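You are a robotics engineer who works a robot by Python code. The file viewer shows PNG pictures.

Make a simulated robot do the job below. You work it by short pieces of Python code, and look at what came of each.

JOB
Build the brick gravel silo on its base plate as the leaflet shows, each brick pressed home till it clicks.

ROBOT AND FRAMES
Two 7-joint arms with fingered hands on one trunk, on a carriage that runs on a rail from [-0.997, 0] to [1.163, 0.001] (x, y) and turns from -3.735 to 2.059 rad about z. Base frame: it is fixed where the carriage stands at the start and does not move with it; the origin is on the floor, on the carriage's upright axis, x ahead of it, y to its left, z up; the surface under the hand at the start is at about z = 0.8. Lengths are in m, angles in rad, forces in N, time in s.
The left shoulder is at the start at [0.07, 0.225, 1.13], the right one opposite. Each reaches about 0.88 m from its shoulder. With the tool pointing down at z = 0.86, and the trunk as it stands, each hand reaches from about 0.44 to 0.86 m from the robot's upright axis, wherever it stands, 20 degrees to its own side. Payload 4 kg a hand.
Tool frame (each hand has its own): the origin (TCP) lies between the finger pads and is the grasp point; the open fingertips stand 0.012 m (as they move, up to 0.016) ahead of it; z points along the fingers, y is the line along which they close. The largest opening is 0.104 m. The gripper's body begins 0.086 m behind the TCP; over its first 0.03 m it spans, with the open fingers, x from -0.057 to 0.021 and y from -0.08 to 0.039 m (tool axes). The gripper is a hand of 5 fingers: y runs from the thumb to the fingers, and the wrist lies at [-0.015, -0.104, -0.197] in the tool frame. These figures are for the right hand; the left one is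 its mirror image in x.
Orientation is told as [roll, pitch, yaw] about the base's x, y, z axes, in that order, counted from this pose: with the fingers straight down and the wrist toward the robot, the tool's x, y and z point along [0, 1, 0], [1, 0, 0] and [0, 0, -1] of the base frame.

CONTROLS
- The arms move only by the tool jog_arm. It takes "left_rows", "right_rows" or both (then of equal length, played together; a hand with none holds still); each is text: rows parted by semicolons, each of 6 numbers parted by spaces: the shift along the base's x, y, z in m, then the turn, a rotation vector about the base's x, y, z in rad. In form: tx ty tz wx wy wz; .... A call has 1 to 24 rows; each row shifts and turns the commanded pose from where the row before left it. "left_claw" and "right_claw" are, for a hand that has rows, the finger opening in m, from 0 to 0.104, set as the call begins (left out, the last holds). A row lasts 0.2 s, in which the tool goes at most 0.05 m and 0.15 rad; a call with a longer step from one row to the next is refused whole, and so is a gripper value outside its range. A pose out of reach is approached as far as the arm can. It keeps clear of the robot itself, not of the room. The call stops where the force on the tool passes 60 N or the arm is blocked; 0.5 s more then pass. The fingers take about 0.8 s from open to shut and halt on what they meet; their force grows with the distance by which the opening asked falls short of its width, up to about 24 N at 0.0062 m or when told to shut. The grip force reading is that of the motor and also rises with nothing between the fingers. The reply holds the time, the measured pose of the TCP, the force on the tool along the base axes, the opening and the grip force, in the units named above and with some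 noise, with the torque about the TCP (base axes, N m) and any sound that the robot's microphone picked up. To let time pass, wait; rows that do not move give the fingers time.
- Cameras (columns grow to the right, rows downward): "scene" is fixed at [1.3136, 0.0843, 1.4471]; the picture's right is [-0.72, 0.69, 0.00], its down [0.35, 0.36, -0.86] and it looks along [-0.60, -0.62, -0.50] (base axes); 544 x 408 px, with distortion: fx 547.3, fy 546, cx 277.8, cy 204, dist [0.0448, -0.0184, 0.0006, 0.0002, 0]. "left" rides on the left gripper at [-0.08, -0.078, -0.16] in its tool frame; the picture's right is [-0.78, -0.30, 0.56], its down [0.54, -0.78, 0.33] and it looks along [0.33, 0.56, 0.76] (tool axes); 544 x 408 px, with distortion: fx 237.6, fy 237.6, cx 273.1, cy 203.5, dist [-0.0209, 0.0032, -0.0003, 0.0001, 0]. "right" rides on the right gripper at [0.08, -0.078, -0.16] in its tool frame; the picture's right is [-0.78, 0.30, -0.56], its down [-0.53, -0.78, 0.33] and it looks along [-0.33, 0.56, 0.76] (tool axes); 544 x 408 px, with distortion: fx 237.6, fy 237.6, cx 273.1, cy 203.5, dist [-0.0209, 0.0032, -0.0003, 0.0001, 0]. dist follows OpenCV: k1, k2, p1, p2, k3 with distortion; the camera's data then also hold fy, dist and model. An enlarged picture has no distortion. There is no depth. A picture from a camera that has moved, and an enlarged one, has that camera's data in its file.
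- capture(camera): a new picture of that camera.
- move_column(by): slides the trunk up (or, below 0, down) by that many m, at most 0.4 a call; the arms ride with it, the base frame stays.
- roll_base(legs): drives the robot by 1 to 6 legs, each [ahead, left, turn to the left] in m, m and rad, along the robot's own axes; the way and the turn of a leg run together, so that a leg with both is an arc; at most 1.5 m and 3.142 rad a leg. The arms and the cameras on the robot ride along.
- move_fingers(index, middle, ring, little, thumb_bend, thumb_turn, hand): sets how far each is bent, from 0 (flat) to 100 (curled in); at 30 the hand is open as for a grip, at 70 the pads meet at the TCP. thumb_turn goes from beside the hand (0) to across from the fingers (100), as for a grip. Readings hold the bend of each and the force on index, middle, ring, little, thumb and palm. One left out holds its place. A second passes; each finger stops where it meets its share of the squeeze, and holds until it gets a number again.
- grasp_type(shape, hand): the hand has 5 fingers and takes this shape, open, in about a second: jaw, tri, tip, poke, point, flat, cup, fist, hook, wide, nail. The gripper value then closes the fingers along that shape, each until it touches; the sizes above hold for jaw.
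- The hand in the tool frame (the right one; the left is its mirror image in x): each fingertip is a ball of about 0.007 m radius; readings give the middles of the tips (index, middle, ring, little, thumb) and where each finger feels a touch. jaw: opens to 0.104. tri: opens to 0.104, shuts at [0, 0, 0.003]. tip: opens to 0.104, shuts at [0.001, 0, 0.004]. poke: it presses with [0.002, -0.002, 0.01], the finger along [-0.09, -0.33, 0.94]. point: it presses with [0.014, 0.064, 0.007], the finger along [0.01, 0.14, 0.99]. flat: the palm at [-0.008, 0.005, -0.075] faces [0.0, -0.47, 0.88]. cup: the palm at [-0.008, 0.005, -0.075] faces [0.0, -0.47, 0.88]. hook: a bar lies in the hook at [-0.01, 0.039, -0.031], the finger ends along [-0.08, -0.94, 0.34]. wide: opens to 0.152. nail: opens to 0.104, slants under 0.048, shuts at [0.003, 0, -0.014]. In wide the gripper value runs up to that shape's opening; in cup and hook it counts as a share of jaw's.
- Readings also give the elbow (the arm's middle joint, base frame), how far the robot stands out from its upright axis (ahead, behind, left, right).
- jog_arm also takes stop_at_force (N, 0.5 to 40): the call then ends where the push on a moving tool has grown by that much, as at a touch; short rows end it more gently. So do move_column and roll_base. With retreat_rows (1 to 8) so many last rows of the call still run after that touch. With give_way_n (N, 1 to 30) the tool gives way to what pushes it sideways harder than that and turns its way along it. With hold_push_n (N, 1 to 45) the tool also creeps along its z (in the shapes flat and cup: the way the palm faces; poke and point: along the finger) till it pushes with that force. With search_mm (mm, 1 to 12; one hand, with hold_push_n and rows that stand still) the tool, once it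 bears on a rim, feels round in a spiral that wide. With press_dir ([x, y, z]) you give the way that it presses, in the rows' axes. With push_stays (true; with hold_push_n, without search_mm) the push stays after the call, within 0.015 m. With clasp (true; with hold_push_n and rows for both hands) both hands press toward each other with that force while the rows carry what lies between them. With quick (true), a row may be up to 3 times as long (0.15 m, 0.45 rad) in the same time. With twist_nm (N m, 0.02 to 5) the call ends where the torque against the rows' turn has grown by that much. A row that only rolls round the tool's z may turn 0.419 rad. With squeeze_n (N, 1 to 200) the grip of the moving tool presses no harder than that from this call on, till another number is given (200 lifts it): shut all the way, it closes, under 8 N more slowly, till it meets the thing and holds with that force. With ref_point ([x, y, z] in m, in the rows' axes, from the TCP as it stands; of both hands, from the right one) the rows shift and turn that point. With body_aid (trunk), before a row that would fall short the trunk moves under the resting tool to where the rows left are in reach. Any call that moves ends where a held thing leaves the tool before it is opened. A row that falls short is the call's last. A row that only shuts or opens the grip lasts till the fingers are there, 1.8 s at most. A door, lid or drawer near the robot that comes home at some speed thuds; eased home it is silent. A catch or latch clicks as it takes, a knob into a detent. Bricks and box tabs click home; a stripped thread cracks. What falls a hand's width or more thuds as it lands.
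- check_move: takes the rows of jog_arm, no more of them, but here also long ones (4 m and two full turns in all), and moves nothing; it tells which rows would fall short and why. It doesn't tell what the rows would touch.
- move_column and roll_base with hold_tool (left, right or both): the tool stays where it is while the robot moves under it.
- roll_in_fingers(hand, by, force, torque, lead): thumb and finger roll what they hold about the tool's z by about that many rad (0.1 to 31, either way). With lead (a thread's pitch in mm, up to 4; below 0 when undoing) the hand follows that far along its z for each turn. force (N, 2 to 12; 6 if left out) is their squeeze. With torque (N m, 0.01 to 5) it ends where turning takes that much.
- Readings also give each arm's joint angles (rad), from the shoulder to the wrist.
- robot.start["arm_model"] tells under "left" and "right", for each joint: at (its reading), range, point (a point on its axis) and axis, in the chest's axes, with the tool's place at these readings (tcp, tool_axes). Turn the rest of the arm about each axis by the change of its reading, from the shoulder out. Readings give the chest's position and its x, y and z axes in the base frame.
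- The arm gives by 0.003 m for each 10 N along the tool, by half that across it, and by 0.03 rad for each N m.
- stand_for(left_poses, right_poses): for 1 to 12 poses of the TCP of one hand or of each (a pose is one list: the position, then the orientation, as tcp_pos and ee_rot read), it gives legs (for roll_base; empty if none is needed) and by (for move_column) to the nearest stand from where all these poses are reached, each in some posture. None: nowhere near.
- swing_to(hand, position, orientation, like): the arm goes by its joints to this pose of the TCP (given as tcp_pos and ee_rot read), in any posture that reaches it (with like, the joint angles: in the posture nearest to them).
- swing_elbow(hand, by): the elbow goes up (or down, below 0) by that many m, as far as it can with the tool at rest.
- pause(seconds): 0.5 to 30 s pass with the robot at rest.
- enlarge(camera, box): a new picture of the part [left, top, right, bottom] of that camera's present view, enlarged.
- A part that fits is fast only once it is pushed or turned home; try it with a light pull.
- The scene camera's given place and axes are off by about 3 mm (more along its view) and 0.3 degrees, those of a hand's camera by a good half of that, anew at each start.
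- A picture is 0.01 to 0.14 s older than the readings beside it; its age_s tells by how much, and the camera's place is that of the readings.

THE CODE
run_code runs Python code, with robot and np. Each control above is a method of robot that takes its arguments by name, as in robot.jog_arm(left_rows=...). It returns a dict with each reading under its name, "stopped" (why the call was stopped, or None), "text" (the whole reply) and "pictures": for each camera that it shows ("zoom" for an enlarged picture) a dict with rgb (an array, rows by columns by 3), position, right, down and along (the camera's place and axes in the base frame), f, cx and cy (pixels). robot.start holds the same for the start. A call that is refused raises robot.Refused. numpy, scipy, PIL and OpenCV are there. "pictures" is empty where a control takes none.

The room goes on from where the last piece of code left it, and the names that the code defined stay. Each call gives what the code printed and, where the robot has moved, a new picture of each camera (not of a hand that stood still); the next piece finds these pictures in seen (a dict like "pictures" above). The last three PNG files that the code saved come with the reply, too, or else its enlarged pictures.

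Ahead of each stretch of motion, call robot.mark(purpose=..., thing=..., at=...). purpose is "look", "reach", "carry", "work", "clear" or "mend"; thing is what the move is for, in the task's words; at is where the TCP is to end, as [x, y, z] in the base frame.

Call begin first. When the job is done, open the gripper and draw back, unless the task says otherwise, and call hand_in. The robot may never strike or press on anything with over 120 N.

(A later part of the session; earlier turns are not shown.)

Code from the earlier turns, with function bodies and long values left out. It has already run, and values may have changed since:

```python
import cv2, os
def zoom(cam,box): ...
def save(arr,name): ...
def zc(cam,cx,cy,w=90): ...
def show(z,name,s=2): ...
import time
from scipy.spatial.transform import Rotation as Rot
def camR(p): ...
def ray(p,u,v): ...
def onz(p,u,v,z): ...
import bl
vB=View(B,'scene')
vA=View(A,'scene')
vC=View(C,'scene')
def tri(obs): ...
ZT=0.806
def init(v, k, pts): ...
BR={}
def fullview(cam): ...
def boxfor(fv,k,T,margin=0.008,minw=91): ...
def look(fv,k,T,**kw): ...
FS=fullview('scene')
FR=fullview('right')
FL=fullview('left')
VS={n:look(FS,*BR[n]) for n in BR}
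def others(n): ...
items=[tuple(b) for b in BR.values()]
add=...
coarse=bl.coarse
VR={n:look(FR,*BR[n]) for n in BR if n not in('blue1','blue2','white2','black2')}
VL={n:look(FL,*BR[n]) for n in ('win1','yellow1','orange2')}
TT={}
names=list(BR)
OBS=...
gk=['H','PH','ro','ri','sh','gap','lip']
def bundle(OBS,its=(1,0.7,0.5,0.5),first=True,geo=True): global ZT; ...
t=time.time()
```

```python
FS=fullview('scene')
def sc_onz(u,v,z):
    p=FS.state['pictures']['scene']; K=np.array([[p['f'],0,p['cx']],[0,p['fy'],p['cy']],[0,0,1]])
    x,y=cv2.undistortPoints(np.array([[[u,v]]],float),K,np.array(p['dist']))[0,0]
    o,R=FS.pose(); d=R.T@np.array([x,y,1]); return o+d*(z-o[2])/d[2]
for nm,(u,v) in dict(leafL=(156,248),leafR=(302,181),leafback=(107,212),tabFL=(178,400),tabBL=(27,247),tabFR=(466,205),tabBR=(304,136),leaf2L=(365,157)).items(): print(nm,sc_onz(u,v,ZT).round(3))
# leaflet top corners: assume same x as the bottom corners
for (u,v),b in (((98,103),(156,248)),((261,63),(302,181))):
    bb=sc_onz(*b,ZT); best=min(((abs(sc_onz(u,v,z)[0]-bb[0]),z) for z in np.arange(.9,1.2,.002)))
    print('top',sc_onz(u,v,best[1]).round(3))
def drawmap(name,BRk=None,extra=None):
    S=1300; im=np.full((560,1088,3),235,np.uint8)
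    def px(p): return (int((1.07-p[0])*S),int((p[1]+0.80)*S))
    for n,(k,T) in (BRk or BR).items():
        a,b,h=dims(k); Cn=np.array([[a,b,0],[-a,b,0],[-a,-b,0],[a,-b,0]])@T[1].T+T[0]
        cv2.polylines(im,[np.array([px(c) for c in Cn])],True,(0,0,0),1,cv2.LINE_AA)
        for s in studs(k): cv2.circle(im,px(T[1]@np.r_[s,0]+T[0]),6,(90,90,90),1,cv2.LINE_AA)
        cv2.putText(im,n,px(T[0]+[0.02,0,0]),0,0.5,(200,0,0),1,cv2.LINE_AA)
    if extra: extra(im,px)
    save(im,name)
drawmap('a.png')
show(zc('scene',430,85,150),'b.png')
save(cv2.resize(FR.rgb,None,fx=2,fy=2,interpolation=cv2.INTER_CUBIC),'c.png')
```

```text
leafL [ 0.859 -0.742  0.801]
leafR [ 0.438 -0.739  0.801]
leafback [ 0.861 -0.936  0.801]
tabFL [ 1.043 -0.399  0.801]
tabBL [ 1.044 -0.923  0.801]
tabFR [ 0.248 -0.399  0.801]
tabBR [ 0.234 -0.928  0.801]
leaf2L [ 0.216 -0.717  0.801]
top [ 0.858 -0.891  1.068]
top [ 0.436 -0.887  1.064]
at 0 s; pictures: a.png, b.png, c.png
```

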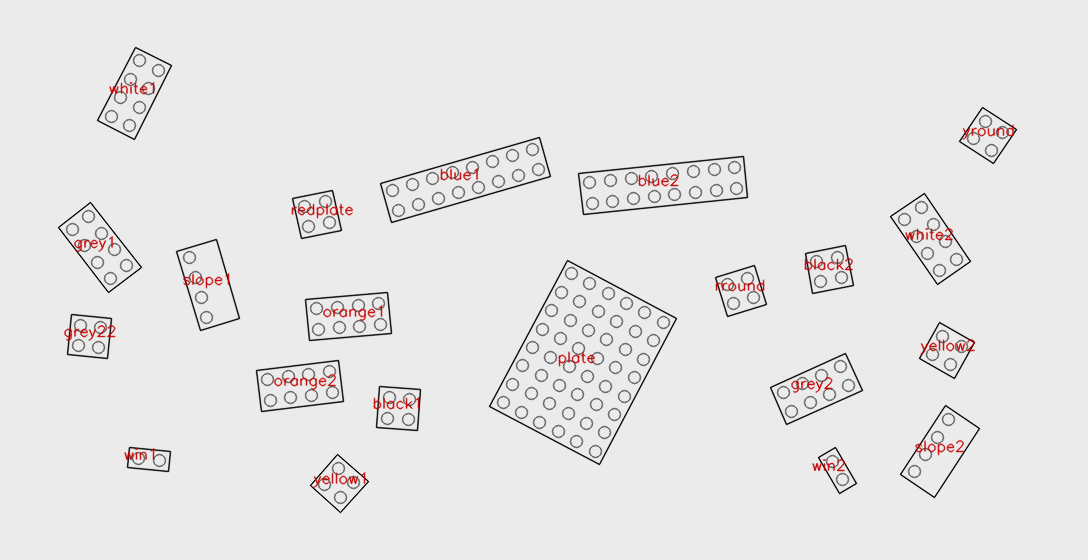

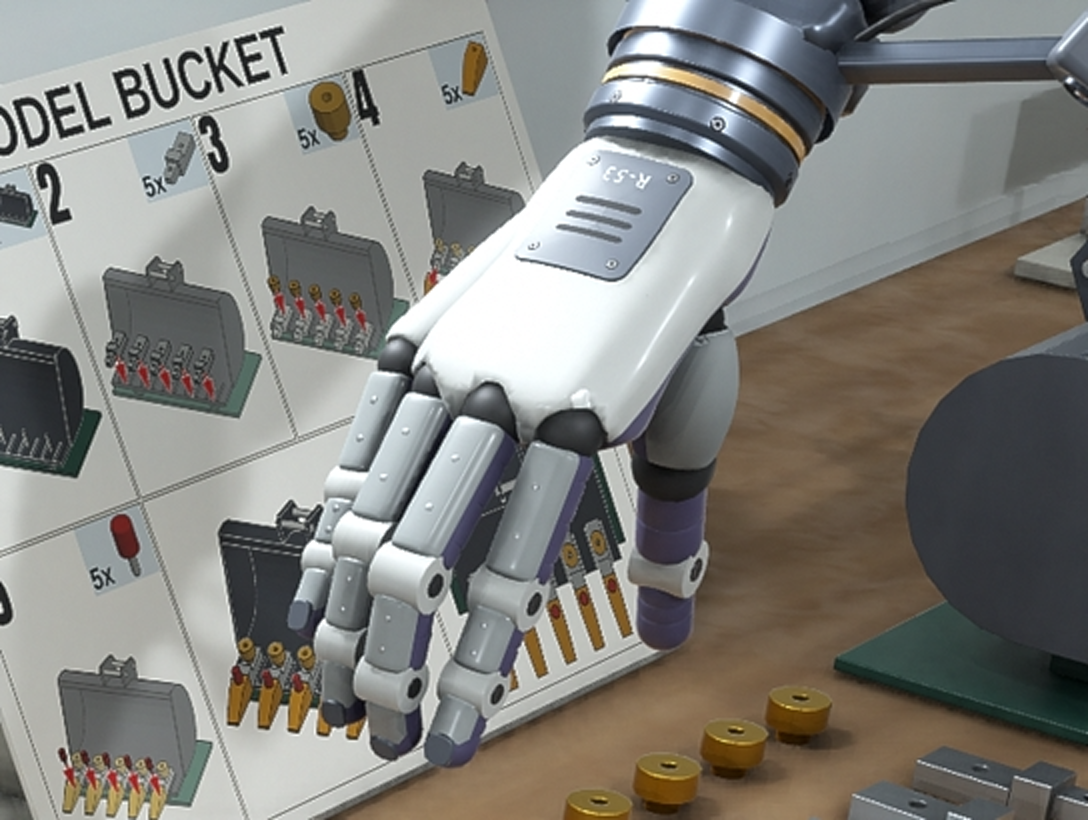

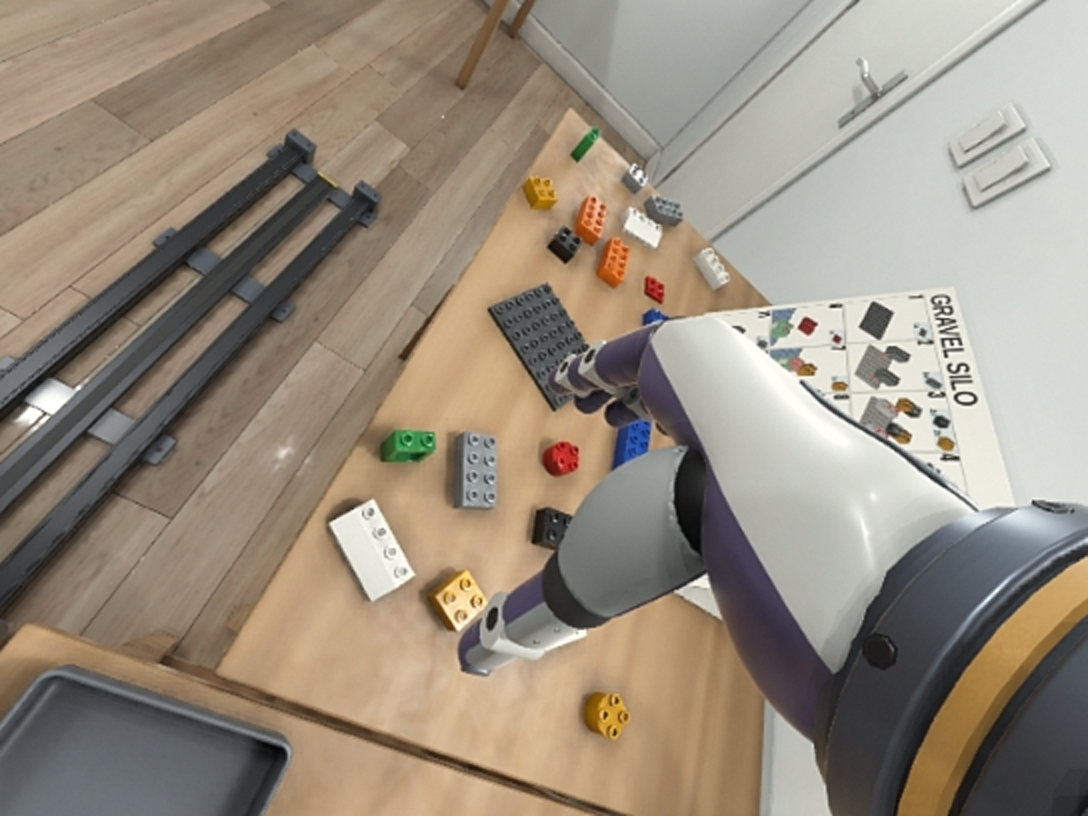

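```python
AM=robot.start['arm_model']
R0=np.array([[0,1,0],[1,0,0],[0,0,-1.]]).T   # columns: tool axes
def toolR(rpy): return Rot.from_euler('xyz',rpy).as_matrix()@R0
def rpy_of(R): return Rot.from_matrix(R@R0.T).as_euler('xyz')
def rod(a,t):
    K=np.array([[0,-a[2],a[1]],[a[2],0,-a[0]],[-a[1],a[0],0]]); return np.eye(3)+np.sin(t)*K+(1-np.cos(t))*K@K
ARM={h:dict(at=np.array(m['at']),rng=np.array(m['range']),pt=np.array(m['point']),ax=np.array(m['axis'])/np.linalg.norm(m['axis'],axis=1)[:,None],tcp=np.array(m['tcp']),R=bl.orth(np.array(m['tool_axes']).T)) for h,m in AM.items()}
def fk(h,q):
    m=ARM[h];R=np.eye(3);t=np.zeros(3);ax=[];pt=[]
    for i in range(7):
        ax.append(R@m['ax'][i]);pt.append(R@m['pt'][i]+t)
        Ri=rod(m['ax'][i],q[i]-m['at'][i]); t=t+R@(m['pt'][i]-Ri@m['pt'][i]); R=R@Ri
    p=R@m['tcp']+t; ax=np.array(ax);pt=np.array(pt)
    J=np.r_[np.cross(ax,p-pt).T,ax.T]
    return p,R@m['R'],J,pt
def ik(h,p,R,q0,its=60):
    m=ARM[h];q=np.array(q0,float);lo,hi=m['rng'].T;mid=(lo+hi)/2;hw=(hi-lo)/2
    for it in range(its):
        pp,RR,J,pt=fk(h,q); e=np.r_[p-pp,0.3*Rot.from_matrix(R@RR.T).as_rotvec()]; J=J*np.r_[1,1,1,.3,.3,.3][:,None]
        Ji=J.T@np.linalg.inv(J@J.T+1e-4*np.eye(6)); g=-((q-mid)/hw)**5*0.3*(it<its-8)
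        dq=Ji@e+(np.eye(7)-Ji@J)@g; dq*=min(1,0.4/(abs(dq).max()+1e-9)); q=np.clip(q+dq,lo,hi)
    pp,RR,J,pt=fk(h,q); err=np.linalg.norm(np.r_[p-pp,0.3*Rot.from_matrix(R@RR.T).as_rotvec()])
    return q,err,min((q-lo).min(),(hi-q).min()),pt
def tochest(stand,p,R):
    x,hd,z=stand; Rc=Rz(hd); return Rc.T@(np.array(p)-[x,0,z]),Rc.T@R
for h in ARM: print(h,fk(h,ARM[h]['at'])[3].round(3).tolist())
stand=(0.64,-np.pi/2,1.13)
for h in ('right','left'):
  for P in ([0.621,-0.521,0.83],[0.621,-0.521,0.95]):
    for sgn in (1,-1):
        q=ARM['right']['at'].copy() if h=='right' else ARM['right']['at']*np.array([1,1,-1,1,-1,1,-1]); out=[]
        for rel in range(0,200*sgn,15*sgn):
            p,R=tochest(stand,P,toolR([0,0,np.radians(-90+rel)])); q,err,mg,pt=ik(h,p,R,q,40)
            out.append(f'{rel}:{mg:.2f}' if err<2e-3 else f'{rel}:X')
        print(h,P[2],' '.join(out))
```

```text
left [[0.07, 0.155, 0.0], [0.07, 0.225, 0.0], [0.171, 0.218, -0.015], [0.407, 0.188, -0.036], [0.441, 0.112, 0.026], [0.473, -0.052, 0.165], [0.506, -0.052, 0.121]]
right [[0.07, -0.155, 0.0], [0.07, -0.225, 0.0], [0.027, -0.297, 0.058], [-0.056, -0.476, 0.193], [0.044, -0.488, 0.164], [0.246, -0.477, 0.084], [0.28, -0.477, 0.04]]
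right 0.83 0:X 15:X 30:X 45:X 60:X 75:X 90:X 105:X 120:X 135:X 150:X 165:X 180:X 195:X
right 0.83 0:X -15:X -30:X -45:X -60:X -75:X -90:X -105:X -120:X -135:X -150:X -165:X -180:X -195:X
right 0.95 0:X 15:X 30:X 45:X 60:X 75:X 90:X 105:X 120:X 135:X 150:X 165:X 180:X 195:X
right 0.95 0:X -15:X -30:X -45:X -60:X -75:X -90:X -105:X -120:X -135:X -150:X -165:X -180:X -195:X
left 0.83 0:X 15:X 30:X 45:X 60:X 75:X 90:X 105:X 120:X 135:X 150:X 165:X 180:X 195:X
left 0.83 0:X -15:X -30:X -45:X -60:X -75:X -90:X -105:X -120:X -135:X -150:X -165:X -180:X -195:X
left 0.95 0:X 15:X 30:X 45:X 60:X 75:X 90:X 105:X 120:X 135:X 150:X 165:X 180:X 195:X
left 0.95 0:X -15:X -30:X -45:X -60:X -75:X -90:X -105:X -120:X -135:X -150:X -165:X -180:X -195:X
at 0 s; pictures: none, as the robot has not moved
```

```python
h='right';q=ARM[h]['at'].copy()
p,R,J,pt=fk(h,q); print(p,R.round(2))
q2=q+0.01*np.arange(7)/7; p2,R2,_,_=fk(h,q2); print(p2-p,J[:3]@(q2-q))
p,R=tochest(stand,[0.621,-0.521,0.83],toolR([0,0,-np.pi/2])); print(p,R.round(2))
print(ik(h,p,R,q,100)[:3])
print(robot.stand_for(right_poses=[[0.621,-0.521,0.83,0,0,-2.06],[0.35,-0.62,0.82,0,0,-1.0]],left_poses=[[0.621,-0.521,0.83,0,0,-2.06],[0.96,-0.72,0.82,0,0,-2.0]]))
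```

```text
[ 0.3508 -0.4623 -0.1128] [[ 0.  1.  0.]
 [ 1. -0.  0.]
 [ 0.  0. -1.]]
[0.00118963 0.0030599  0.00118361] [0.00120021 0.0030622  0.00117774]
[ 0.521 -0.019 -0.3  ] [[ 0.  1.  0.]
 [ 1.  0.  0.]
 [ 0.  0. -1.]]
(array([-1.15192   ,  2.56563   ,  0.96299461,  2.01364422,  0.86392062,
       -1.12880646,  1.98918257]), np.float64(0.17445977480395153), np.float64(0.0))
{'stopped': None, 'text': 'legs: [[0.6745, 0.0003, 0.0], [0.0, 0.0, -1.571]]\nby: -0.1', 'legs': [[0.6745, 0.0003, 0.0], [0.0, 0.0, -1.571]], 'by': -0.1, 'pictures': {}}
at 0 s; pictures: scene
```

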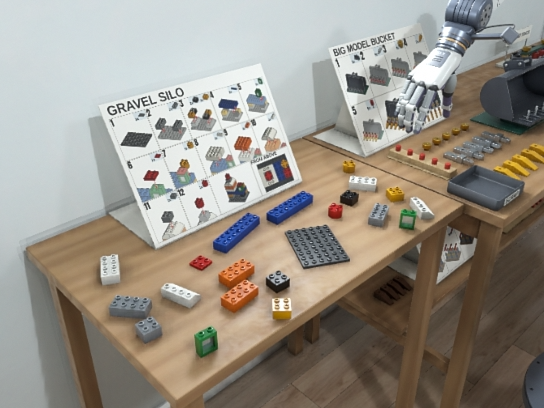

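```python
def ik(h,p,R,q0,its=40,gain=0.15):
    m=ARM[h];q=np.array(q0,float);lo,hi=m['rng'].T;mid=(lo+hi)/2;hw=(hi-lo)/2
    for it in range(its):
        pp,RR,J,pt=fk(h,q); e=np.r_[p-pp,0.3*Rot.from_matrix(R@RR.T).as_rotvec()]; J=J*np.r_[1,1,1,.3,.3,.3][:,None]
        n=np.linalg.svd(J)[2][-1]; g=-((q-mid)/hw)**5*gain*(it<its-5)
        act=np.ones(7)
        for _ in range(3):
            Ja=J*act; dq=Ja.T@np.linalg.solve(Ja@Ja.T+1e-4*np.eye(6),e)+(n*(n@g) if act.all() else 0)
            bad=((q<=lo+1e-6)&(dq<0))|((q>=hi-1e-6)&(dq>0))
            if not bad.any(): break
            act[bad]=0
        dq*=min(1,0.4/(abs(dq).max()+1e-9)); q=np.clip(q+dq,lo,hi)
    pp,RR,J,pt=fk(h,q); err=np.linalg.norm(np.r_[p-pp,0.3*Rot.from_matrix(R@RR.T).as_rotvec()])
    return q,err,min((q-lo).min(),(hi-q).min()),pt
rng=np.random.default_rng(0)
for h in ('right','left'):
    p,R=tochest(stand,[0.621,-0.521,0.85],toolR([0,0,-np.pi/2+(0.5 if h=='right' else -0.5)]))
    for i in range(14):
        lo,hi=ARM[h]['rng'].T; q,err,mg,pt=ik(h,p,R,lo+(hi-lo)*rng.uniform(.15,.85,7),120,0.5)
        if err<1e-3: print(h,q.round(2),round(mg,2),pt[3].round(2))
```

```text
right [ 1.19  0.56 -1.39  1.96  0.77 -1.24  0.91] 0.56 [ 0.35 -0.39 -0.11]
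right [ 1.52  0.56 -1.77  1.96 -2.29  1.03 -2.01] 0.56 [ 0.37 -0.39 -0.02]
right [ 1.52  0.56 -1.77  1.96 -2.29  1.03 -2.01] 0.56 [ 0.37 -0.39 -0.02]
right [ 1.2   0.56 -1.39  1.96  0.77 -1.24  0.91] 0.56 [ 0.35 -0.39 -0.11]
right [ 1.52  0.56 -1.77  1.96 -2.29  1.03 -2.01] 0.56 [ 0.37 -0.39 -0.02]
right [ 1.2   0.56 -1.39  1.96  0.77 -1.24  0.91] 0.56 [ 0.35 -0.39 -0.11]
left [ 1.55  0.44 -1.8   1.9  -2.28  1.04 -1.94] 0.58 [ 0.39  0.35 -0.01]
left [ 1.23  0.46 -1.43  1.9   0.75 -1.26  0.97] 0.61 [ 0.37  0.36 -0.1 ]
left [ 1.23  0.45 -1.43  1.9   0.75 -1.26  0.97] 0.61 [ 0.37  0.36 -0.1 ]
left [ 1.23  0.46 -1.44  1.9   0.75 -1.26  0.97] 0.61 [ 0.37  0.36 -0.1 ]
left [ 1.55  0.44 -1.8   1.9  -2.28  1.04 -1.94] 0.58 [ 0.39  0.35 -0.01]
left [ 1.55  0.44 -1.8   1.9  -2.28  1.04 -1.94] 0.58 [ 0.39  0.35 -0.01]
left [ 1.23  0.45 -1.43  1.9   0.75 -1.26  0.97] 0.61 [ 0.37  0.36 -0.1 ]
left [ 1.23  0.45 -1.43  1.9   0.75 -1.26  0.97] 0.61 [ 0.37  0.36 -0.1 ]
left [ 1.23  0.46 -1.44  1.9   0.75 -1.26  0.97] 0.61 [ 0.37  0.36 -0.1 ]
at 0 s; pictures: none, as the robot has not moved
```

```python
QN=np.array([1.2,0.56,-1.39,1.96,0.77,-1.24,0.91])
def sweep(h,stand,P,step=20):
    res={}
    c=30 if h=='right' else -30
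    for sgn in (1,-1):
        q=QN.copy()
        for rel in range(c,c+190*sgn,step*sgn):
            p,R=tochest(stand,P,toolR([0,0,np.radians(-90+rel)])); q,err,mg,pt=ik(h,p,R,q,30)
            res[rel]=(mg if err<2e-3 else -1,pt[3][2]+stand[2])
    return res
for z in (1.03,1.13,1.25):
  stand=(0.64,-np.pi/2,z); print('chest',z)
  for h,P in (('right',[0.621,-0.521,0.83]),('right',[0.621,-0.521,0.96]),('right',[0.35,-0.46,0.82]),('right',[0.31,-0.7,0.82]),('left',[0.621,-0.521,0.83]),('left',[0.966,-0.728,0.82]),('left',[0.81,-0.43,0.82])):
    r=sweep(h,stand,P); print(h[0],P,' '.join(f'{k}:{v[0]:.1f}' if v[0]>=0 else f'{k}:X' for k,v in sorted(r.items())))
```

```text
chest 1.03
r [0.621, -0.521, 0.83] -150:X -130:X -110:0.0 -90:0.2 -70:0.3 -50:0.3 -30:0.4 -10:0.4 10:0.5 30:0.5 50:0.6 70:0.7 90:0.8 110:0.6 130:0.4 150:0.3 170:0.1 190:0.0 210:0.0
r [0.621, -0.521, 0.96] -150:X -130:0.0 -110:0.0 -90:0.1 -70:0.2 -50:0.3 -30:0.4 -10:0.5 10:0.5 30:0.6 50:0.7 70:0.7 90:0.6 110:0.5 130:0.3 150:0.1 170:0.0 190:0.0 210:0.0
r [0.35, -0.46, 0.82] -150:X -130:X -110:0.0 -90:0.1 -70:0.1 -50:0.2 -30:0.2 -10:0.2 10:0.2 30:0.3 50:0.4 70:0.6 90:0.6 110:0.4 130:0.3 150:0.2 170:0.1 190:0.1 210:0.0
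r [0.31, -0.7, 0.82] -150:X -130:X -110:0.1 -90:0.2 -70:0.3 -50:0.5 -30:0.6 -10:0.8 10:1.0 30:0.9 50:0.8 70:0.5 90:X 110:X 130:X 150:X 170:X 190:X 210:X
l [0.621, -0.521, 0.83] -210:0.0 -190:0.0 -170:0.1 -150:0.3 -130:0.4 -110:0.6 -90:0.8 -70:0.8 -50:0.6 -30:0.6 -10:0.5 10:0.4 30:0.4 50:0.3 70:0.3 90:0.2 110:0.0 130:X 150:X
l [0.966, -0.728, 0.82] -210:X -190:X -170:X -150:X -130:X -110:X -90:X -70:X -50:0.7 -30:0.9 -10:1.0 10:0.8 30:0.7 50:0.5 70:0.4 90:0.3 110:X 130:X 150:X
l [0.81, -0.43, 0.82] -210:0.1 -190:0.2 -170:0.2 -150:0.3 -130:0.4 -110:0.6 -90:0.5 -70:0.3 -50:0.2 -30:0.1 -10:0.1 10:0.1 30:0.1 50:0.2 70:0.2 90:0.0 110:0.0 130:X 150:X
chest 1.13
r [0.621, -0.521, 0.83] -150:X -130:X -110:0.0 -90:0.1 -70:0.2 -50:0.2 -30:0.2 -10:0.4 10:0.6 30:0.6 50:0.6 70:0.8 90:0.9 110:0.7 130:0.5 150:0.3 170:0.2 190:0.1 210:0.1
r [0.621, -0.521, 0.96] -150:X -130:X -110:0.0 -90:0.2 -70:0.3 -50:0.3 -30:0.4 -10:0.4 10:0.5 30:0.5 50:0.6 70:0.7 90:0.8 110:0.6 130:0.4 150:0.2 170:0.1 190:0.0 210:0.0
r [0.35, -0.46, 0.82] -150:X -130:X -110:0.0 -90:0.1 -70:0.1 -50:0.2 -30:0.2 -10:0.2 10:0.3 30:0.4 50:0.5 70:0.6 90:0.8 110:0.6 130:0.4 150:0.3 170:0.2 190:0.2 210:0.2
r [0.31, -0.7, 0.82] -150:X -130:X -110:0.1 -90:0.3 -70:0.4 -50:0.6 -30:0.8 -10:1.0 10:1.1 30:1.1 50:0.8 70:0.4 90:X 110:X 130:X 150:X 170:X 190:X 210:X
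l [0.621, -0.521, 0.83] -210:0.0 -190:0.1 -170:0.2 -150:0.4 -130:0.5 -110:0.7 -90:0.8 -70:0.8 -50:0.7 -30:0.6 -10:0.5 10:0.3 30:0.2 50:0.2 70:0.2 90:0.1 110:0.0 130:X 150:X
l [0.966, -0.728, 0.82] -210:X -190:X -170:X -150:X -130:X -110:X -90:X -70:X -50:0.6 -30:0.9 -10:1.1 10:1.0 30:0.8 50:0.6 70:0.4 90:0.4 110:X 130:X 150:X
l [0.81, -0.43, 0.82] -210:0.2 -190:0.2 -170:0.3 -150:0.4 -130:0.5 -110:0.7 -90:0.5 -70:0.4 -50:0.3 -30:0.2 -10:0.1 10:0.1 30:0.1 50:0.1 70:0.1 90:X 110:X 130:X 150:X
chest 1.25
r [0.621, -0.521, 0.83] -150:X -130:X -110:0.0 -90:0.1 -70:0.0 -50:0.1 -30:0.2 -10:0.5 10:0.7 30:0.8 50:0.8 70:0.9 90:0.9 110:0.8 130:0.6 150:0.4 170:0.3 190:0.2 210:0.2
r [0.621, -0.521, 0.96] -150:X -130:X -110:0.0 -90:0.1 -70:0.2 -50:0.2 -30:0.3 -10:0.4 10:0.6 30:0.6 50:0.6 70:0.8 90:0.9 110:0.7 130:0.5 150:0.3 170:0.2 190:0.1 210:0.1
r [0.35, -0.46, 0.82] -150:X -130:X -110:0.0 -90:0.1 -70:0.1 -50:0.3 -30:0.5 -10:0.4 10:0.5 30:0.6 50:0.7 70:0.8 90:1.0 110:0.7 130:0.5 150:0.4 170:0.3 190:0.3 210:0.1
r [0.31, -0.7, 0.82] -150:X -130:X -110:X -90:0.3 -70:0.6 -50:0.7 -30:1.0 -10:1.1 10:1.0 30:0.8 50:0.5 70:X 90:X 110:X 130:X 150:X 170:X 190:X 210:X
l [0.621, -0.521, 0.83] -210:0.1 -190:0.1 -170:0.3 -150:0.4 -130:0.6 -110:0.7 -90:0.8 -70:0.9 -50:0.9 -30:0.8 -10:0.7 10:0.4 30:0.2 50:0.1 70:0.0 90:0.0 110:0.0 130:X 150:X
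l [0.966, -0.728, 0.82] -210:X -190:X -170:X -150:X -130:X -110:X -90:X -70:X -50:X -30:0.6 -10:0.8 10:0.9 30:0.9 50:0.8 70:0.4 90:X 110:X 130:X 150:X
l [0.81, -0.43, 0.82] -210:0.3 -190:0.3 -170:0.4 -150:0.5 -130:0.6 -110:0.8 -90:0.7 -70:0.6 -50:0.5 -30:0.4 -10:0.4 10:0.4 30:0.3 50:0.1 70:0.2 90:0.1 110:X 130:X 150:X
at 0 s; pictures: none, as the robot has not moved
```

```python
ST={}
LOG=[]
def upd(r,show_=True,keys=None):
    for k,v in r.items():
        if k not in('pictures','text'): ST[k]=v
    LOG.append({k:v for k,v in r.items() if k!='pictures'})
    return r
upd(robot.start)
robot.mark(purpose='reach',thing='bricks and base plate',at=[0.57,-0.58,1.097])
r=upd(robot.roll_base(legs=[[0.642,0,0],[0,0,-1.5698]]))
print(r['text'])
```

```text
clock: 7.5
left_tcp_pos: [0.5835, -0.5778, 1.0977]
left_ee_rot: [-0.001, 0.0, -1.556]
left_wrist_force: [-0.7, -0.4, -1.1]
left_moment: [0.01, 0.01, -0.02]
left_finger_gap: 0.1036
left_grasp_force: 0.1
left_shape: jaw
left_bend: [30.0, 30.0, 30.0, 30.0, 30.0, 97.0]
left_finger forces: [0.1, 0.1, 0.0, 0.0, 0.1, 0.1]
left_fingertips: [[-0.0061, 0.0579, 0.0033], [0.0115, 0.0584, 0.0041], [0.0279, 0.06, 0.0008], [0.0435, 0.0577, -0.0185], [-0.0004, -0.0587, 0.0025]]
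left_joint angles: [1.426, -0.063, -0.852, 1.471, 0.583, -2.011, 0.983]
left_elbow: [0.8337, -0.4019, 1.0934]
right_tcp_pos: [0.184, -0.3561, 1.0179]
right_ee_rot: [0.001, 0.0, -1.555]
right_wrist_force: [0.0, -0.2, -0.3]
right_moment: [0.01, 0.0, -0.01]
right_finger_gap: 0.1036
right_grasp_force: 0.1
right_shape: jaw
right_bend: [30.0, 30.0, 30.0, 30.0, 30.0, 97.0]
right_finger forces: [0.0, 0.1, 0.0, 0.0, 0.0, 0.0]
right_fingertips: [[0.0062, 0.0577, 0.0032], [-0.0106, 0.0583, 0.0035], [-0.0279, 0.0591, 0.0006], [-0.0433, 0.0574, -0.0188], [-0.0001, -0.0594, 0.002]]
right_joint angles: [0.637, 2.353, -0.817, 2.257, 1.991, -0.553, 0.099]
right_elbow: [0.1642, 0.0495, 1.3231]
trunk travel left (down, up): [-0.625, 0.315]
robot x, y, heading: [0.6446, -0.0018, -1.556]
stands out: [0.654, 0.228, 0.743, 1.86]
chest position: [0.6426, 0.0007, 1.1296]
chest axes: [[0.0136, -0.9999, -0.0002], [0.9999, 0.0136, -0.0003], [0.0003, -0.0002, 1.0]]
at 7 s; pictures: scene, right, left
```

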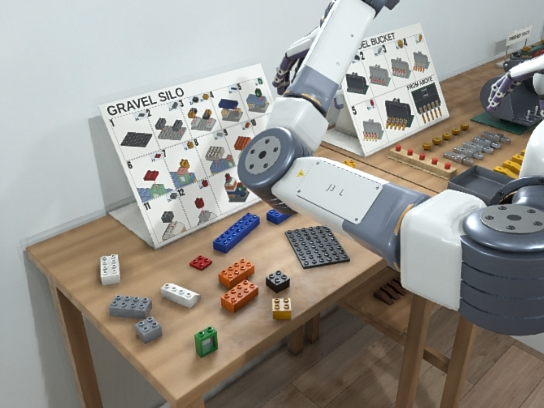

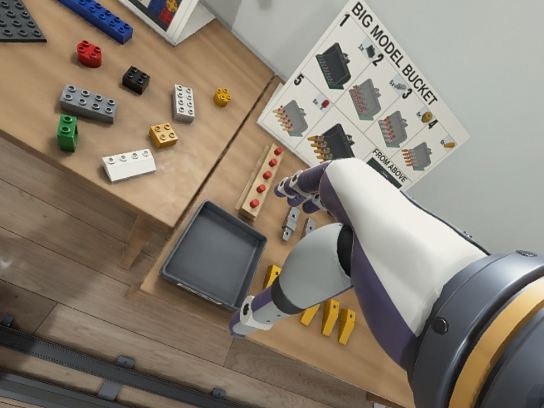

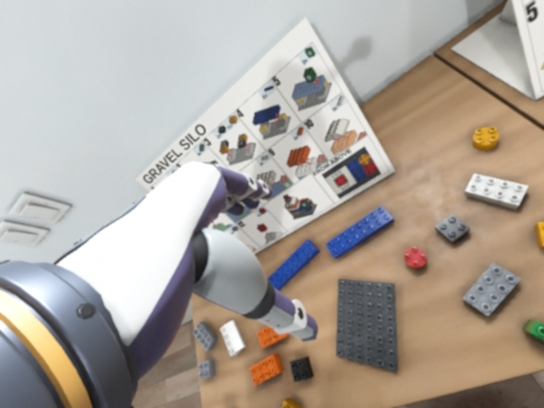

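```python
FR2=fullview('right');FL2=fullview('left')
for i in range(3):
    z=zoom('left',[300,250,450,390]); print(z['position'],z['along'])
print(FL2.o,FL2.R[2])
VR2={n:look(FR2,*BR[n]) for n in ('blue2','rround','black2','white2','yround','grey2','win2','yellow2','slope2')}
VL2={n:look(FL2,*BR[n]) for n in ('blue2','blue1','plate','rround','black2','white2','yround','grey2','black1','orange2','slope1','grey22')}
OBS2=[]
for D in (VR2,VL2):
  for n,v in D.items():
    T,s=coarse(v,*BR[n],8,others(n)); T,info=fit([v],BR[n][0],T,free=(0,1,5),others=others(n),Ls=(1,.7,.5))
    OBS2.append((v,n,T))
    print(v.cam,n,round(s,2),((T[0]-BR[n][1][0])*1e3).round(1),round(np.degrees(yawof(T[1]@BR[n][1][1].T)),1),info)
w=look(FR2,*BR['win2']); show({'rgb':w.rgb},'a.png')
show(zoom('left',[270,70,400,230]),'b.png')
```

```text
[ 0.5034 -0.502   1.2569] [ 0.3423 -0.5503 -0.7615]
[ 0.5034 -0.502   1.2569] [ 0.3423 -0.5503 -0.7615]
[ 0.5034 -0.502   1.2569] [ 0.3423 -0.5503 -0.7615]
[ 0.5034 -0.502   1.2569] [ 0.34228209 -0.55031622 -0.76157404]
right blue2 0.75 [-2.3  0.4  0.7] 0.1 {'n': [393], 'med': [0.123], 'inl': [0.96]}
right rround 0.7 [-2.7  0.2  1.2] 0.1 {'n': [152], 'med': [0.092], 'inl': [0.83]}
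right black2 0.7 [-2.4 -0.1  1.3] -0.1 {'n': [205], 'med': [0.102], 'inl': [0.87]}
right white2 0.7 [-1.5 -0.3  1.1] 0.0 {'n': [356], 'med': [0.096], 'inl': [0.94]}
right yround 0.68 [-1.1 -0.2  0.8] 0.0 {'n': [146], 'med': [0.065], 'inl': [0.87]}
right grey2 0.61 [-2.3 -0.5  1.4] 0.1 {'n': [354], 'med': [0.113], 'inl': [0.75]}
right win2 0.72 [-2.4 -0.9  1.7] -0.1 {'n': [174], 'med': [0.08], 'inl': [0.91]}
right yellow2 0.75 [-1.6 -0.7  1.3] 0.3 {'n': [221], 'med': [0.137], 'inl': [0.94]}
right slope2 0.71 [-1.8 -1.1  1.6] 0.3 {'n': [251], 'med': [0.114], 'inl': [0.8]}
left blue2 0.72 [ 1.1 -0.4  0.9] 0.1 {'n': [631], 'med': [0.114], 'inl': [0.8]}
left blue1 0.7 [ 0.4 -0.5  0.7] 0.0 {'n': [618], 'med': [0.109], 'inl': [0.79]}
left plate 0.71 [ 0.7 -1.3  1.3] -0.1 {'n': [1538], 'med': [0.23], 'inl': [0.79]}
left rround 0.73 [ 1.5 -0.7  1.3] 0.0 {'n': [149], 'med': [0.127], 'inl': [0.69]}
left black2 0.62 [ 1.5 -0.9  1.3] -0.3 {'n': [200], 'med': [0.134], 'inl': [0.63]}
left white2 0.75 [ 2.3 -0.5  1.5] -0.0 {'n': [344], 'med': [0.095], 'inl': [0.85]}
left yround 0.75 [ 2.4 -0.1  1.1] -0.1 {'n': [153], 'med': [0.057], 'inl': [0.87]}
left grey2 0.79 [ 1.9 -1.2  1.7] -0.1 {'n': [365], 'med': [0.131], 'inl': [0.73]}
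left black1 0.67 [-0.2 -1.4  1. ] 0.0 {'n': [209], 'med': [0.126], 'inl': [0.71]}
left orange2 0.77 [-0.5 -1.4  0.7] -0.1 {'n': [360], 'med': [0.089], 'inl': [0.92]}
left slope1 0.8 [-0.8 -1.1  0.5] 0.1 {'n': [244], 'med': [0.076], 'inl': [0.96]}
left grey22 0.7 [-1.4 -1.3  0.4] 0.0 {'n': [197], 'med': [0.085], 'inl': [0.98]}
at 7 s; pictures: a.png, b.png
```

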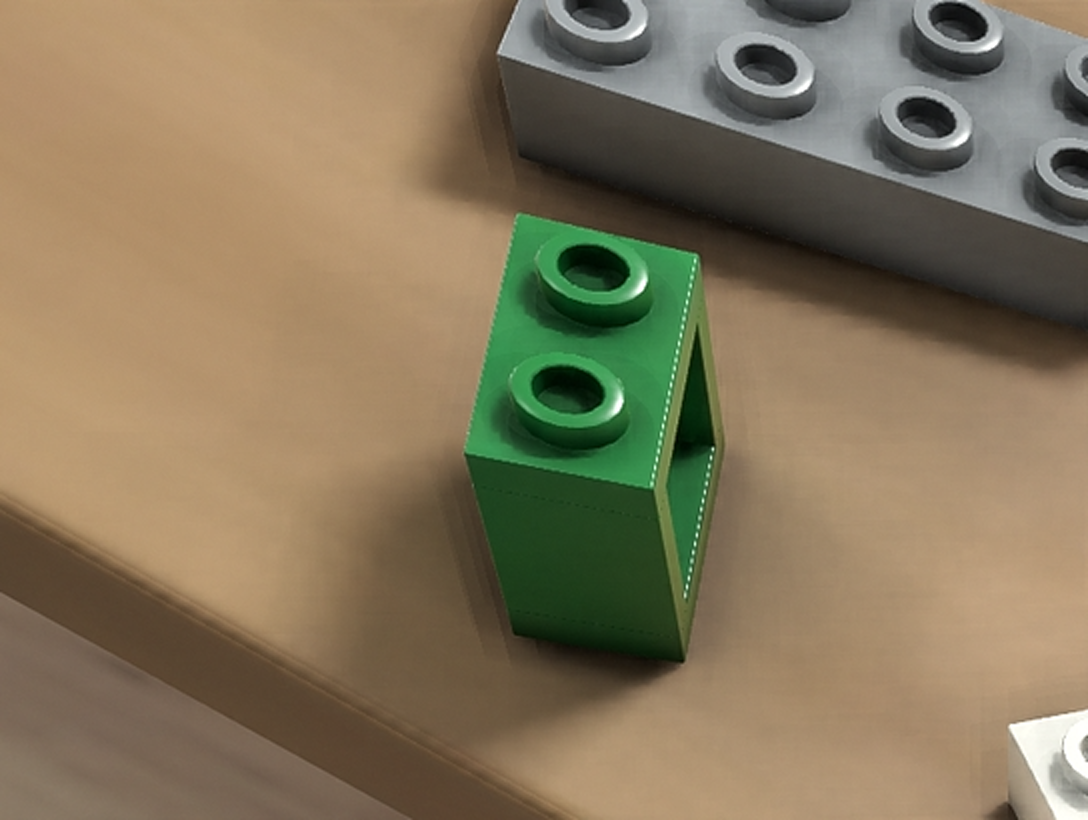

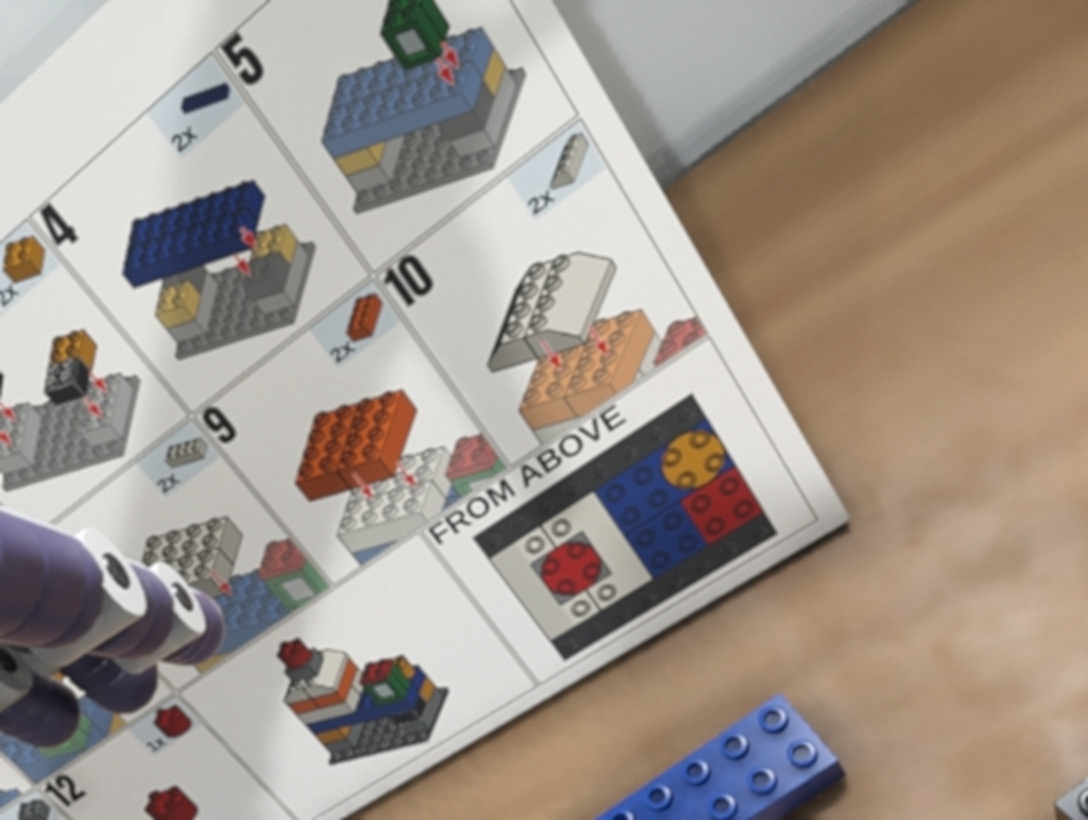

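```python
def _pose(s,cal=None):
    cal=cal if cal is not None else CAL
    c=cal[s.cam]
    k=vkey(s)
    if k in cal: c=c+cal[k]
    return s.o+s.R.T@c[:3], Rot.from_rotvec(c[3:6]).as_matrix()@s.R
def vkey(s): return (s.cam,)+tuple(np.round(s.o,4))+tuple(np.round(s.R[2],3))
View.pose=_pose
def bundle(OBS,its=(1,0.7,0.5),first=True,geo=True,verbose=True):
    """OBS: (view, name, start pose); all named bricks lie on the table at BR0"""
    global ZT
    nm=sorted(set(n for v,n,T in OBS)); keys=['scene','right','left']+sorted(set(vkey(v) for v,n,T in OBS if v.cam!='scene'))
    for k in keys: CAL.setdefault(k,np.zeros(6))
    for it,L in enumerate(its):
        loose=first and it==0
        base={k:samples(k)[0] for k in KIND}; dP={}
        for q in gk:
            g=dict(G);g[q]+=1e-4; dP[q]={k:(samples(k,g)[0]-base[k])/1e-4 for k in KIND}
        ms=[]
        for v,n,T in OBS:
            T=T if (loose and T is not None) else BR0[n][1]
            m=match(v,BR0[n][0],T,L,[tuple(BR0[j]) for j in BR0 if j!=n])
            if m: ms.append((v,n,m))
        nk=6*len(keys); o=nk+1+len(gk); N=o+3*len(nm)
        def unpack(x):
            cal=dict(CAL); cal.update({c:CAL[c]+x[6*i:6*i+6]*1e-3 for i,c in enumerate(keys)})
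            return cal,ZT+x[nk]*1e-3,x[nk+1:o]*1e-4*geo
        def Tof(x,n,zt):
            i=nm.index(n);T=BR0[n][1]; return pose(T[0][0]+x[o+3*i]*1e-3,T[0][1]+x[o+3*i+1]*1e-3,zt,yawof(T[1])+x[o+3*i+2]*1e-2)
        def f1(x,v,n,m):
            cal,zt,dg=unpack(x); k=BR0[n][0]
            return resid(v,base[k]+sum(dP[q][k]*d for q,d in zip(gk,dg)),Tof(x,n,zt),m,cal)*m['w']
        sig=np.concatenate([[3,3,5,5,5,5],[1.7,1.7,3,3,3,3]*2]+[[.3,.3,.3,1,1,1]]*(len(keys)-3))
        x=np.zeros(N)
        for _ in range(3):
            Hs=np.zeros((N,N));b=np.zeros(N)
            for v,n,m in ms:
                ids=list(range(nk,o))+list(range(o+3*nm.index(n),o+3*nm.index(n)+3))
                for c in ([v.cam] if v.cam=='scene' else [v.cam,vkey(v)]): ids+=list(range(6*keys.index(c),6*keys.index(c)+6))
                r0=f1(x,v,n,m); J=np.array([(f1(x+1e-3*np.eye(N)[i],v,n,m)-r0)/1e-3 for i in ids]).T
                w=(1/(1+(r0/(3 if loose else 0.6))**2))*min(0.25,40/len(r0))
                Hs[np.ix_(ids,ids)]+=J.T@(J*w[:,None]); b[ids]+=J.T@(w*r0)
            cur=np.concatenate([CAL[c] for c in keys])*1e3+x[:nk]
            Hs[np.arange(nk),np.arange(nk)]+=1/sig**2; b[:nk]+=cur/sig**2
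            Hs[np.arange(nk+1,o),np.arange(nk+1,o)]+=0.04
            x=x-np.linalg.solve(Hs,b)
        cal,zt,dg=unpack(x); Ts={n:Tof(x,n,zt) for n in nm}; CAL.update(cal); ZT=zt
        for q,d in zip(gk,dg): G[q]+=d
        for n in nm: BR0[n][1]=Ts[n]
    if verbose:
        print(round(ZT,4),{q:float(round(G[q]*1e3,2)) for q in gk})
        sd=np.sqrt(np.diag(np.linalg.inv(Hs))); print('sd',sd[:18].round(2),sd[nk].round(2))
        for c in keys: print(c if isinstance(c,str) else c[0]+'*',(CAL[c]*1e3).round(2))
BR0={n:list(b) for n,b in BR.items()}
ALLOBS=[(v,n,None) for v,n,T in OBS]
t=time.time();bundle(ALLOBS+OBS2);print(time.time()-t)
ALLOBS+=[(v,n,None) for v,n,T in OBS2]
for n in BR: print(n,((BR0[n][1][0]-BR[n][1][0])*1e3).round(1),end='; '); BR[n]=list(BR0[n])
```

```text
0.8006 {'H': 18.98, 'PH': 6.14, 'ro': 4.6, 'ri': 2.92, 'sh': 4.2, 'gap': 0.29, 'lip': 6.83}
sd [1.63 1.35 1.21 0.36 1.41 0.85 0.83 0.56 1.12 1.15 0.94 1.37 0.89 0.69
 1.17 1.24 1.08 1.39] 1.45
scene [-1.57  0.6   5.88  6.8  -0.95  4.01]
right [-0.47 -0.25 -0.93 -0.4   2.75  1.72]
left [ 1.25 -2.2  -1.79  1.2   2.74 -0.36]
left* [-0.07  0.25  0.05  0.62  0.52 -0.62]
left* [ 0.11 -0.32 -0.07 -0.49 -0.22  0.58]
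right* [-0.16 -0.01 -0.3  -0.34  0.81 -1.09]
right* [ 0.14  0.    0.29  0.3  -0.5   1.28]
13.181247234344482
white1 [-2.  -2.6 -0.3]; grey1 [-1.7 -2.7 -0.3]; grey22 [-1.5 -2.8 -0.3]; slope1 [-1.6 -2.5 -0.3]; redplate [-1.7 -2.3 -0.3]; win1 [-1.2 -2.6 -0.3]; blue1 [-1.8 -2.  -0.3]; blue2 [-1.7 -1.6 -0.3]; orange1 [-1.5 -2.2 -0.3]; orange2 [-1.4 -2.3 -0.3]; black1 [-1.3 -2.1 -0.3]; yellow1 [-1.1 -2.3 -0.3]; plate [-1.4 -1.8 -0.3]; yround [-1.9 -0.9 -0.3]; white2 [-1.8 -1.1 -0.3]; black2 [-1.9 -1.4 -0.3]; yellow2 [-1.6 -1.1 -0.3]; rround [-1.6 -1.4 -0.3]; grey2 [-1.4 -1.3 -0.3]; win2 [-1.2 -1.3 -0.3]; slope2 [-1.3 -1.1 -0.3];
at 7 s; pictures: none, as the robot has not moved
```

```python
def tcp(h): return np.array(ST[h+'_tcp_pos']),toolR(ST[h+'_ee_rot'])
def Ryaw(deg): return toolR([0,0,np.radians(deg)])
def rowstr(rows): return '; '.join(' '.join(f'{x:.5f}' for x in r) for r in rows)
def wrap(a): return (a+np.pi)%(2*np.pi)-np.pi
def relyaw(R): return wrap(rpy_of(R)[2]+np.pi/2)
def path(p0,Ra,p1,Rb,up0=0,up1=0,vmax=0.04,wmax=0.125,nmin=2,turn=(0.0,1.0)):
    """rows along a smooth arc; the turn goes through 'wrist toward the robot' side, never round the back"""
    s=np.linspace(0,1,301)[:,None]
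    c0=p0+[0,0,up0] if up0 else p0+(p1+[0,0,up1]-p0)/3; c1=p1+[0,0,up1] if up1 else p1+(p0+[0,0,up0]-p1)/3
    Pp=(1-s)**3*p0+3*(1-s)**2*s*c0+3*(1-s)*s**2*c1+s**3*p1
    e0=rpy_of(Ra);e1=rpy_of(Rb); e0[2]=relyaw(Ra)-np.pi/2; e1[2]=relyaw(Rb)-np.pi/2
    u=np.clip((s[:,0]-turn[0])/(turn[1]-turn[0]),0,1); u=u*u*(3-2*u)
    E=e0+(e1-e0)*u[:,None]
    cost=np.r_[0,np.cumsum(np.maximum(np.linalg.norm(np.diff(Pp,axis=0),axis=1)/vmax,np.linalg.norm(np.diff(E,axis=0),axis=1)/wmax))]+np.arange(301)*1e-9
    n=max(nmin,int(np.ceil(cost[-1]))+(2 if cost[-1]>2 else 0))
    w=np.ones(n)
    if n>=5: w[0]=w[-1]=0.35;w[1]=w[-2]=0.75
    elif n>=3: w[0]=w[-1]=0.6
    tt=np.r_[0,np.cumsum(w)]/w.sum()*cost[-1]
    Pk=np.array([np.interp(tt,cost,Pp[:,i]) for i in range(3)]).T; Ek=np.array([np.interp(tt,cost,E[:,i]) for i in range(3)]).T
    Rk=[Rot.from_euler('xyz',e) for e in Ek]
    rows=[np.r_[Pk[i+1]-Pk[i],(Rk[i+1]*Rk[i].inv()).as_rotvec()] for i in range(n)]
    return rows,Pk
def brief(h,r):
    p,R=tcp(h)
    t=r['text'].split('\n'); extra=[l for l in t if not l.startswith(('left_','right_','trunk travel','robot x','stands out','chest','clock'))]
    print(f"[{r.get('clock')}] {h} p={p.round(4)} rpy={np.degrees(ST[h+'_ee_rot']).round(2)} F={ST[h+'_wrist_force']} M={ST[h+'_moment']} gap={ST[h+'_finger_gap']} grip={ST[h+'_grasp_force']} ff={ST[h+'_finger forces']} stop={r['stopped']}",*extra)
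def jog(h,rows,claw=None,**kw):
    a={h+'_rows':rowstr(rows)}
    if claw is not None: a[h+'_claw']=float(claw)
    r=upd(robot.jog_arm(**a,**kw)); brief(h,r); return r
def chk(h,rows):
    r=robot.check_move(**{h+'_rows':rowstr(rows)}); return r['text']
def goto(h,p1,Rb,up0=0,up1=0,claw=None,dry=False,jkw={},**kw):
    p0,Ra=tcp(h); rows,Pk=path(p0,Ra,np.array(p1,float),Rb,up0,up1,**kw)
    if dry: print(len(rows),chk(h,rows[:24])); return Pk
    r=jog(h,rows[:24],claw,**jkw)
    if len(rows)>24 and not r['stopped']: r=jog(h,rows[24:],None,**jkw)
    return r
def nearyaw(T,psi,mod=90,off=0):
    """base yaw (deg) of the closing line along the brick's axes nearest to the relative yaw psi"""
    y=np.degrees(yawof(T[1]))+off; want=psi-90
    return y+mod*np.round((want-y)/mod)
k,T=BR['grey1']; yw=nearyaw(T,-52); print(yw)
hov=T[0]+[0,0,0.075]
goto('left',hov,Ryaw(yw),up1=0.08,dry=True)
robot.mark(purpose='reach',thing='grey 2x4 brick',at=hov.round(3).tolist())
r=upd(robot.grasp_type(shape='tri',hand='left')); brief('left',r); print(ST['left_fingertips'],ST['left_bend'])
r=goto('left',hov,Ryaw(yw),up1=0.08,claw=0.05); print(ST['left_fingertips'],ST['left_bend'],ST['left_joint angles'])
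```

```text
-142.2382390203357
14 every row is in reach
left fingertips at the last pose, as now bent (base frame): [[0.941, -0.643, 0.873], [0.95, -0.657, 0.872], [0.96, -0.671, 0.876], [0.971, -0.681, 0.895], [1.037, -0.576, 0.874]]
[8.4] left p=[ 0.583  -0.5776  1.0978] rpy=[-6.000e-02  0.000e+00 -8.915e+01] F=[0.5, -0.2, 0.1] M=[-0.01, 0.0, 0.02] gap=0.102 grip=0.1 ff=[0.1, 0.0, 0.1, 0.1, 0.1, 0.0] stop=None
[[-0.0081, 0.0586, 0.0033], [0.0087, 0.0593, 0.004], [0.025, -0.0082, -0.0513], [0.0355, -0.0096, -0.0565], [-0.0004, -0.0587, 0.0025]] [31.0, 30.0, 92.0, 92.0, 30.0, 97.0]
[11.6] left p=[ 0.9907 -0.6117  0.874 ] rpy=[ 2.9000e-01 -6.0000e-02 -1.4198e+02] F=[-0.1, -0.1, -0.5] M=[0.04, 0.02, 0.03] gap=0.0484 grip=0.0 ff=[0.1, 0.0, 0.0, 0.0, 0.0, 0.0] stop=None left joints allow a turn about the tool's z of: [1.396, -3.84]
[[-0.0073, 0.032, 0.0035], [0.0087, 0.032, 0.0041], [0.0243, -0.0072, -0.056], [0.0369, -0.0074, -0.0618], [0.0001, -0.0322, 0.0041]] [51.0, 51.0, 95.0, 96.0, 53.0, 100.0] [0.967, 0.935, -0.775, 1.356, 1.574, -1.257, -0.707]
at 12 s; pictures: scene, left
```

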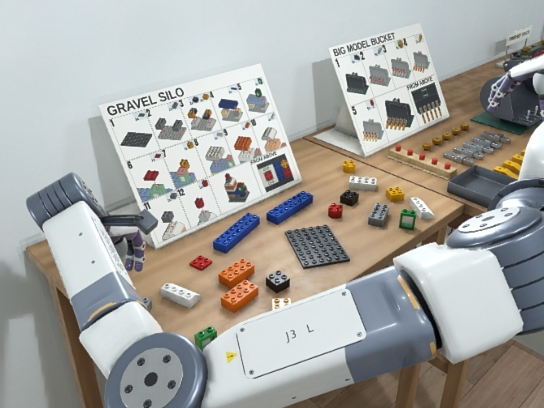

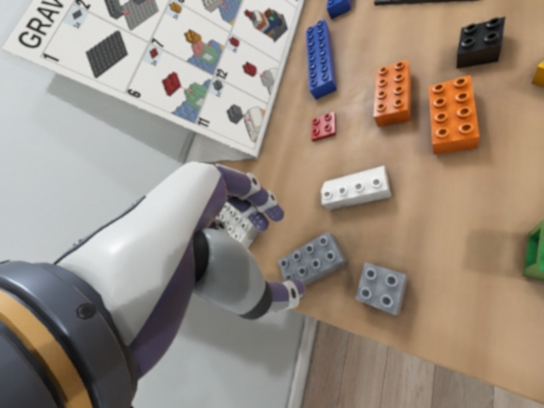

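```python
np.set_printoptions(suppress=True,linewidth=200)
print(ST['left_elbow'],ST['chest position'])
def handballs(h):
    """rough spheres for the fingers, to mask them in pictures"""
    p,R=tcp(h); tips=np.array(ST[h+'_fingertips']); m=1 if h=='right' else -1
    base=np.array([[0.012*m,0.035,-0.07],[-0.008*m,0.035,-0.07],[-0.026*m,0.03,-0.07],[-0.044*m,0.025,-0.075],[0.0,-0.045,-0.06]])
    out=[]
    for i,(t,b) in enumerate(zip(tips,base)):
        mid=(t+b)/2
        if t[2]>-0.03: mid=mid+np.array([0,0.012 if i<4 else -0.004,0])
        for s in np.linspace(0,1,12):
            c=(1-s)**2*t+2*s*(1-s)*mid+s*s*b; out.append((p+R@c,0.0085+s*(0.004 if i<4 else 0.009)))
    return out
def addviews(cam,nms,rng=4):
    F=fullview(cam); new=[]
    for n in nms:
        v=look(F,*BR[n])
        if v is None: continue
        bs=handballs(cam)
        T,s=coarse(v,*BR[n],rng,others(n),bs); T,info=fit([v],BR[n][0],T,free=(0,1,5),others=others(n),balls=bs,Ls=(1,.7,.5))
        print(v.cam,n,round(s,2),((T[0]-BR[n][1][0])*1e3).round(1),round(np.degrees(yawof(T[1]@BR[n][1][1].T)),1),info)
        if s>0.4: new.append((v,n,T))
    return new
new=addviews('left',['grey1','grey22','slope1','redplate','orange1','orange2','black1','blue1'])
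def recal(new):
    global ALLOBS
    bundle(ALLOBS+new,its=(1,0.6)); ALLOBS=ALLOBS+[(v,n,None) for v,n,T in new]
    for n in BR:
        if n not in MOVED: BR[n]=list(BR0[n])
MOVED=set()
old=BR['grey1'][1][0].copy(); recal(new); print((BR['grey1'][1][0]-old)*1e3)
save(overlay(new[0][0],[tuple(b) for b in BR.values()],balls=handballs('left')),'a.png')
```

```text
[1.134, -0.248, 1.0185] [0.6416, -0.0003, 1.1269]
left grey1 0.72 [ 1.1  0.1 -0.4] 0.0 {'n': [322], 'med': [0.102], 'inl': [0.89]}
left grey22 0.75 [ 1.3  0.4 -0.8] 0.1 {'n': [198], 'med': [0.107], 'inl': [0.72]}
left slope1 0.82 [ 0.8  0.2 -0.4] 0.0 {'n': [266], 'med': [0.09], 'inl': [0.77]}
left redplate 0.76 [ 0.5 -0.  -0.1] 0.1 {'n': [190], 'med': [0.058], 'inl': [0.92]}
left orange1 0.73 [ 0.2  0.3 -0.4] -0.0 {'n': [363], 'med': [0.085], 'inl': [0.86]}
left orange2 0.75 [ 0.3  0.6 -0.6] -0.0 {'n': [328], 'med': [0.118], 'inl': [0.71]}
left black1 0.77 [ 0.1  0.7 -0.6] -0.1 {'n': [191], 'med': [0.054], 'inl': [0.89]}
left blue1 0.67 [ 0.3 -0.1  0.2] -0.1 {'n': [647], 'med': [0.099], 'inl': [0.89]}
0.8003 {'H': 18.97, 'PH': 6.13, 'ro': 4.61, 'ri': 2.92, 'sh': 4.2, 'gap': 0.27, 'lip': 6.86}
sd [0.82 1.26 0.96 0.32 0.72 0.43 0.83 0.56 1.11 0.86 0.8  0.9  0.82 0.57 1.13 0.74 0.78 0.87] 1.42
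scene [-1.21  1.09  5.2   6.77 -0.19  4.43]
right [-0.38 -0.4  -0.64 -0.86  3.18  2.41]
left [ 0.91 -2.44 -0.95  2.1   1.75  0.22]
left* [-0.09  0.25  0.01  0.29  0.66 -0.55]
left* [-0.1  -0.24 -0.39 -0.12  0.5   0.34]
left* [ 0.22 -0.08  0.37  0.06 -0.96  0.23]
right* [-0.27 -0.08 -0.33 -0.45  1.04 -1.05]
right* [ 0.25  0.06  0.32  0.36 -0.68  1.32]
[ 0.77872221  0.28836698 -0.28325918]
at 12 s; pictures: a.png
```

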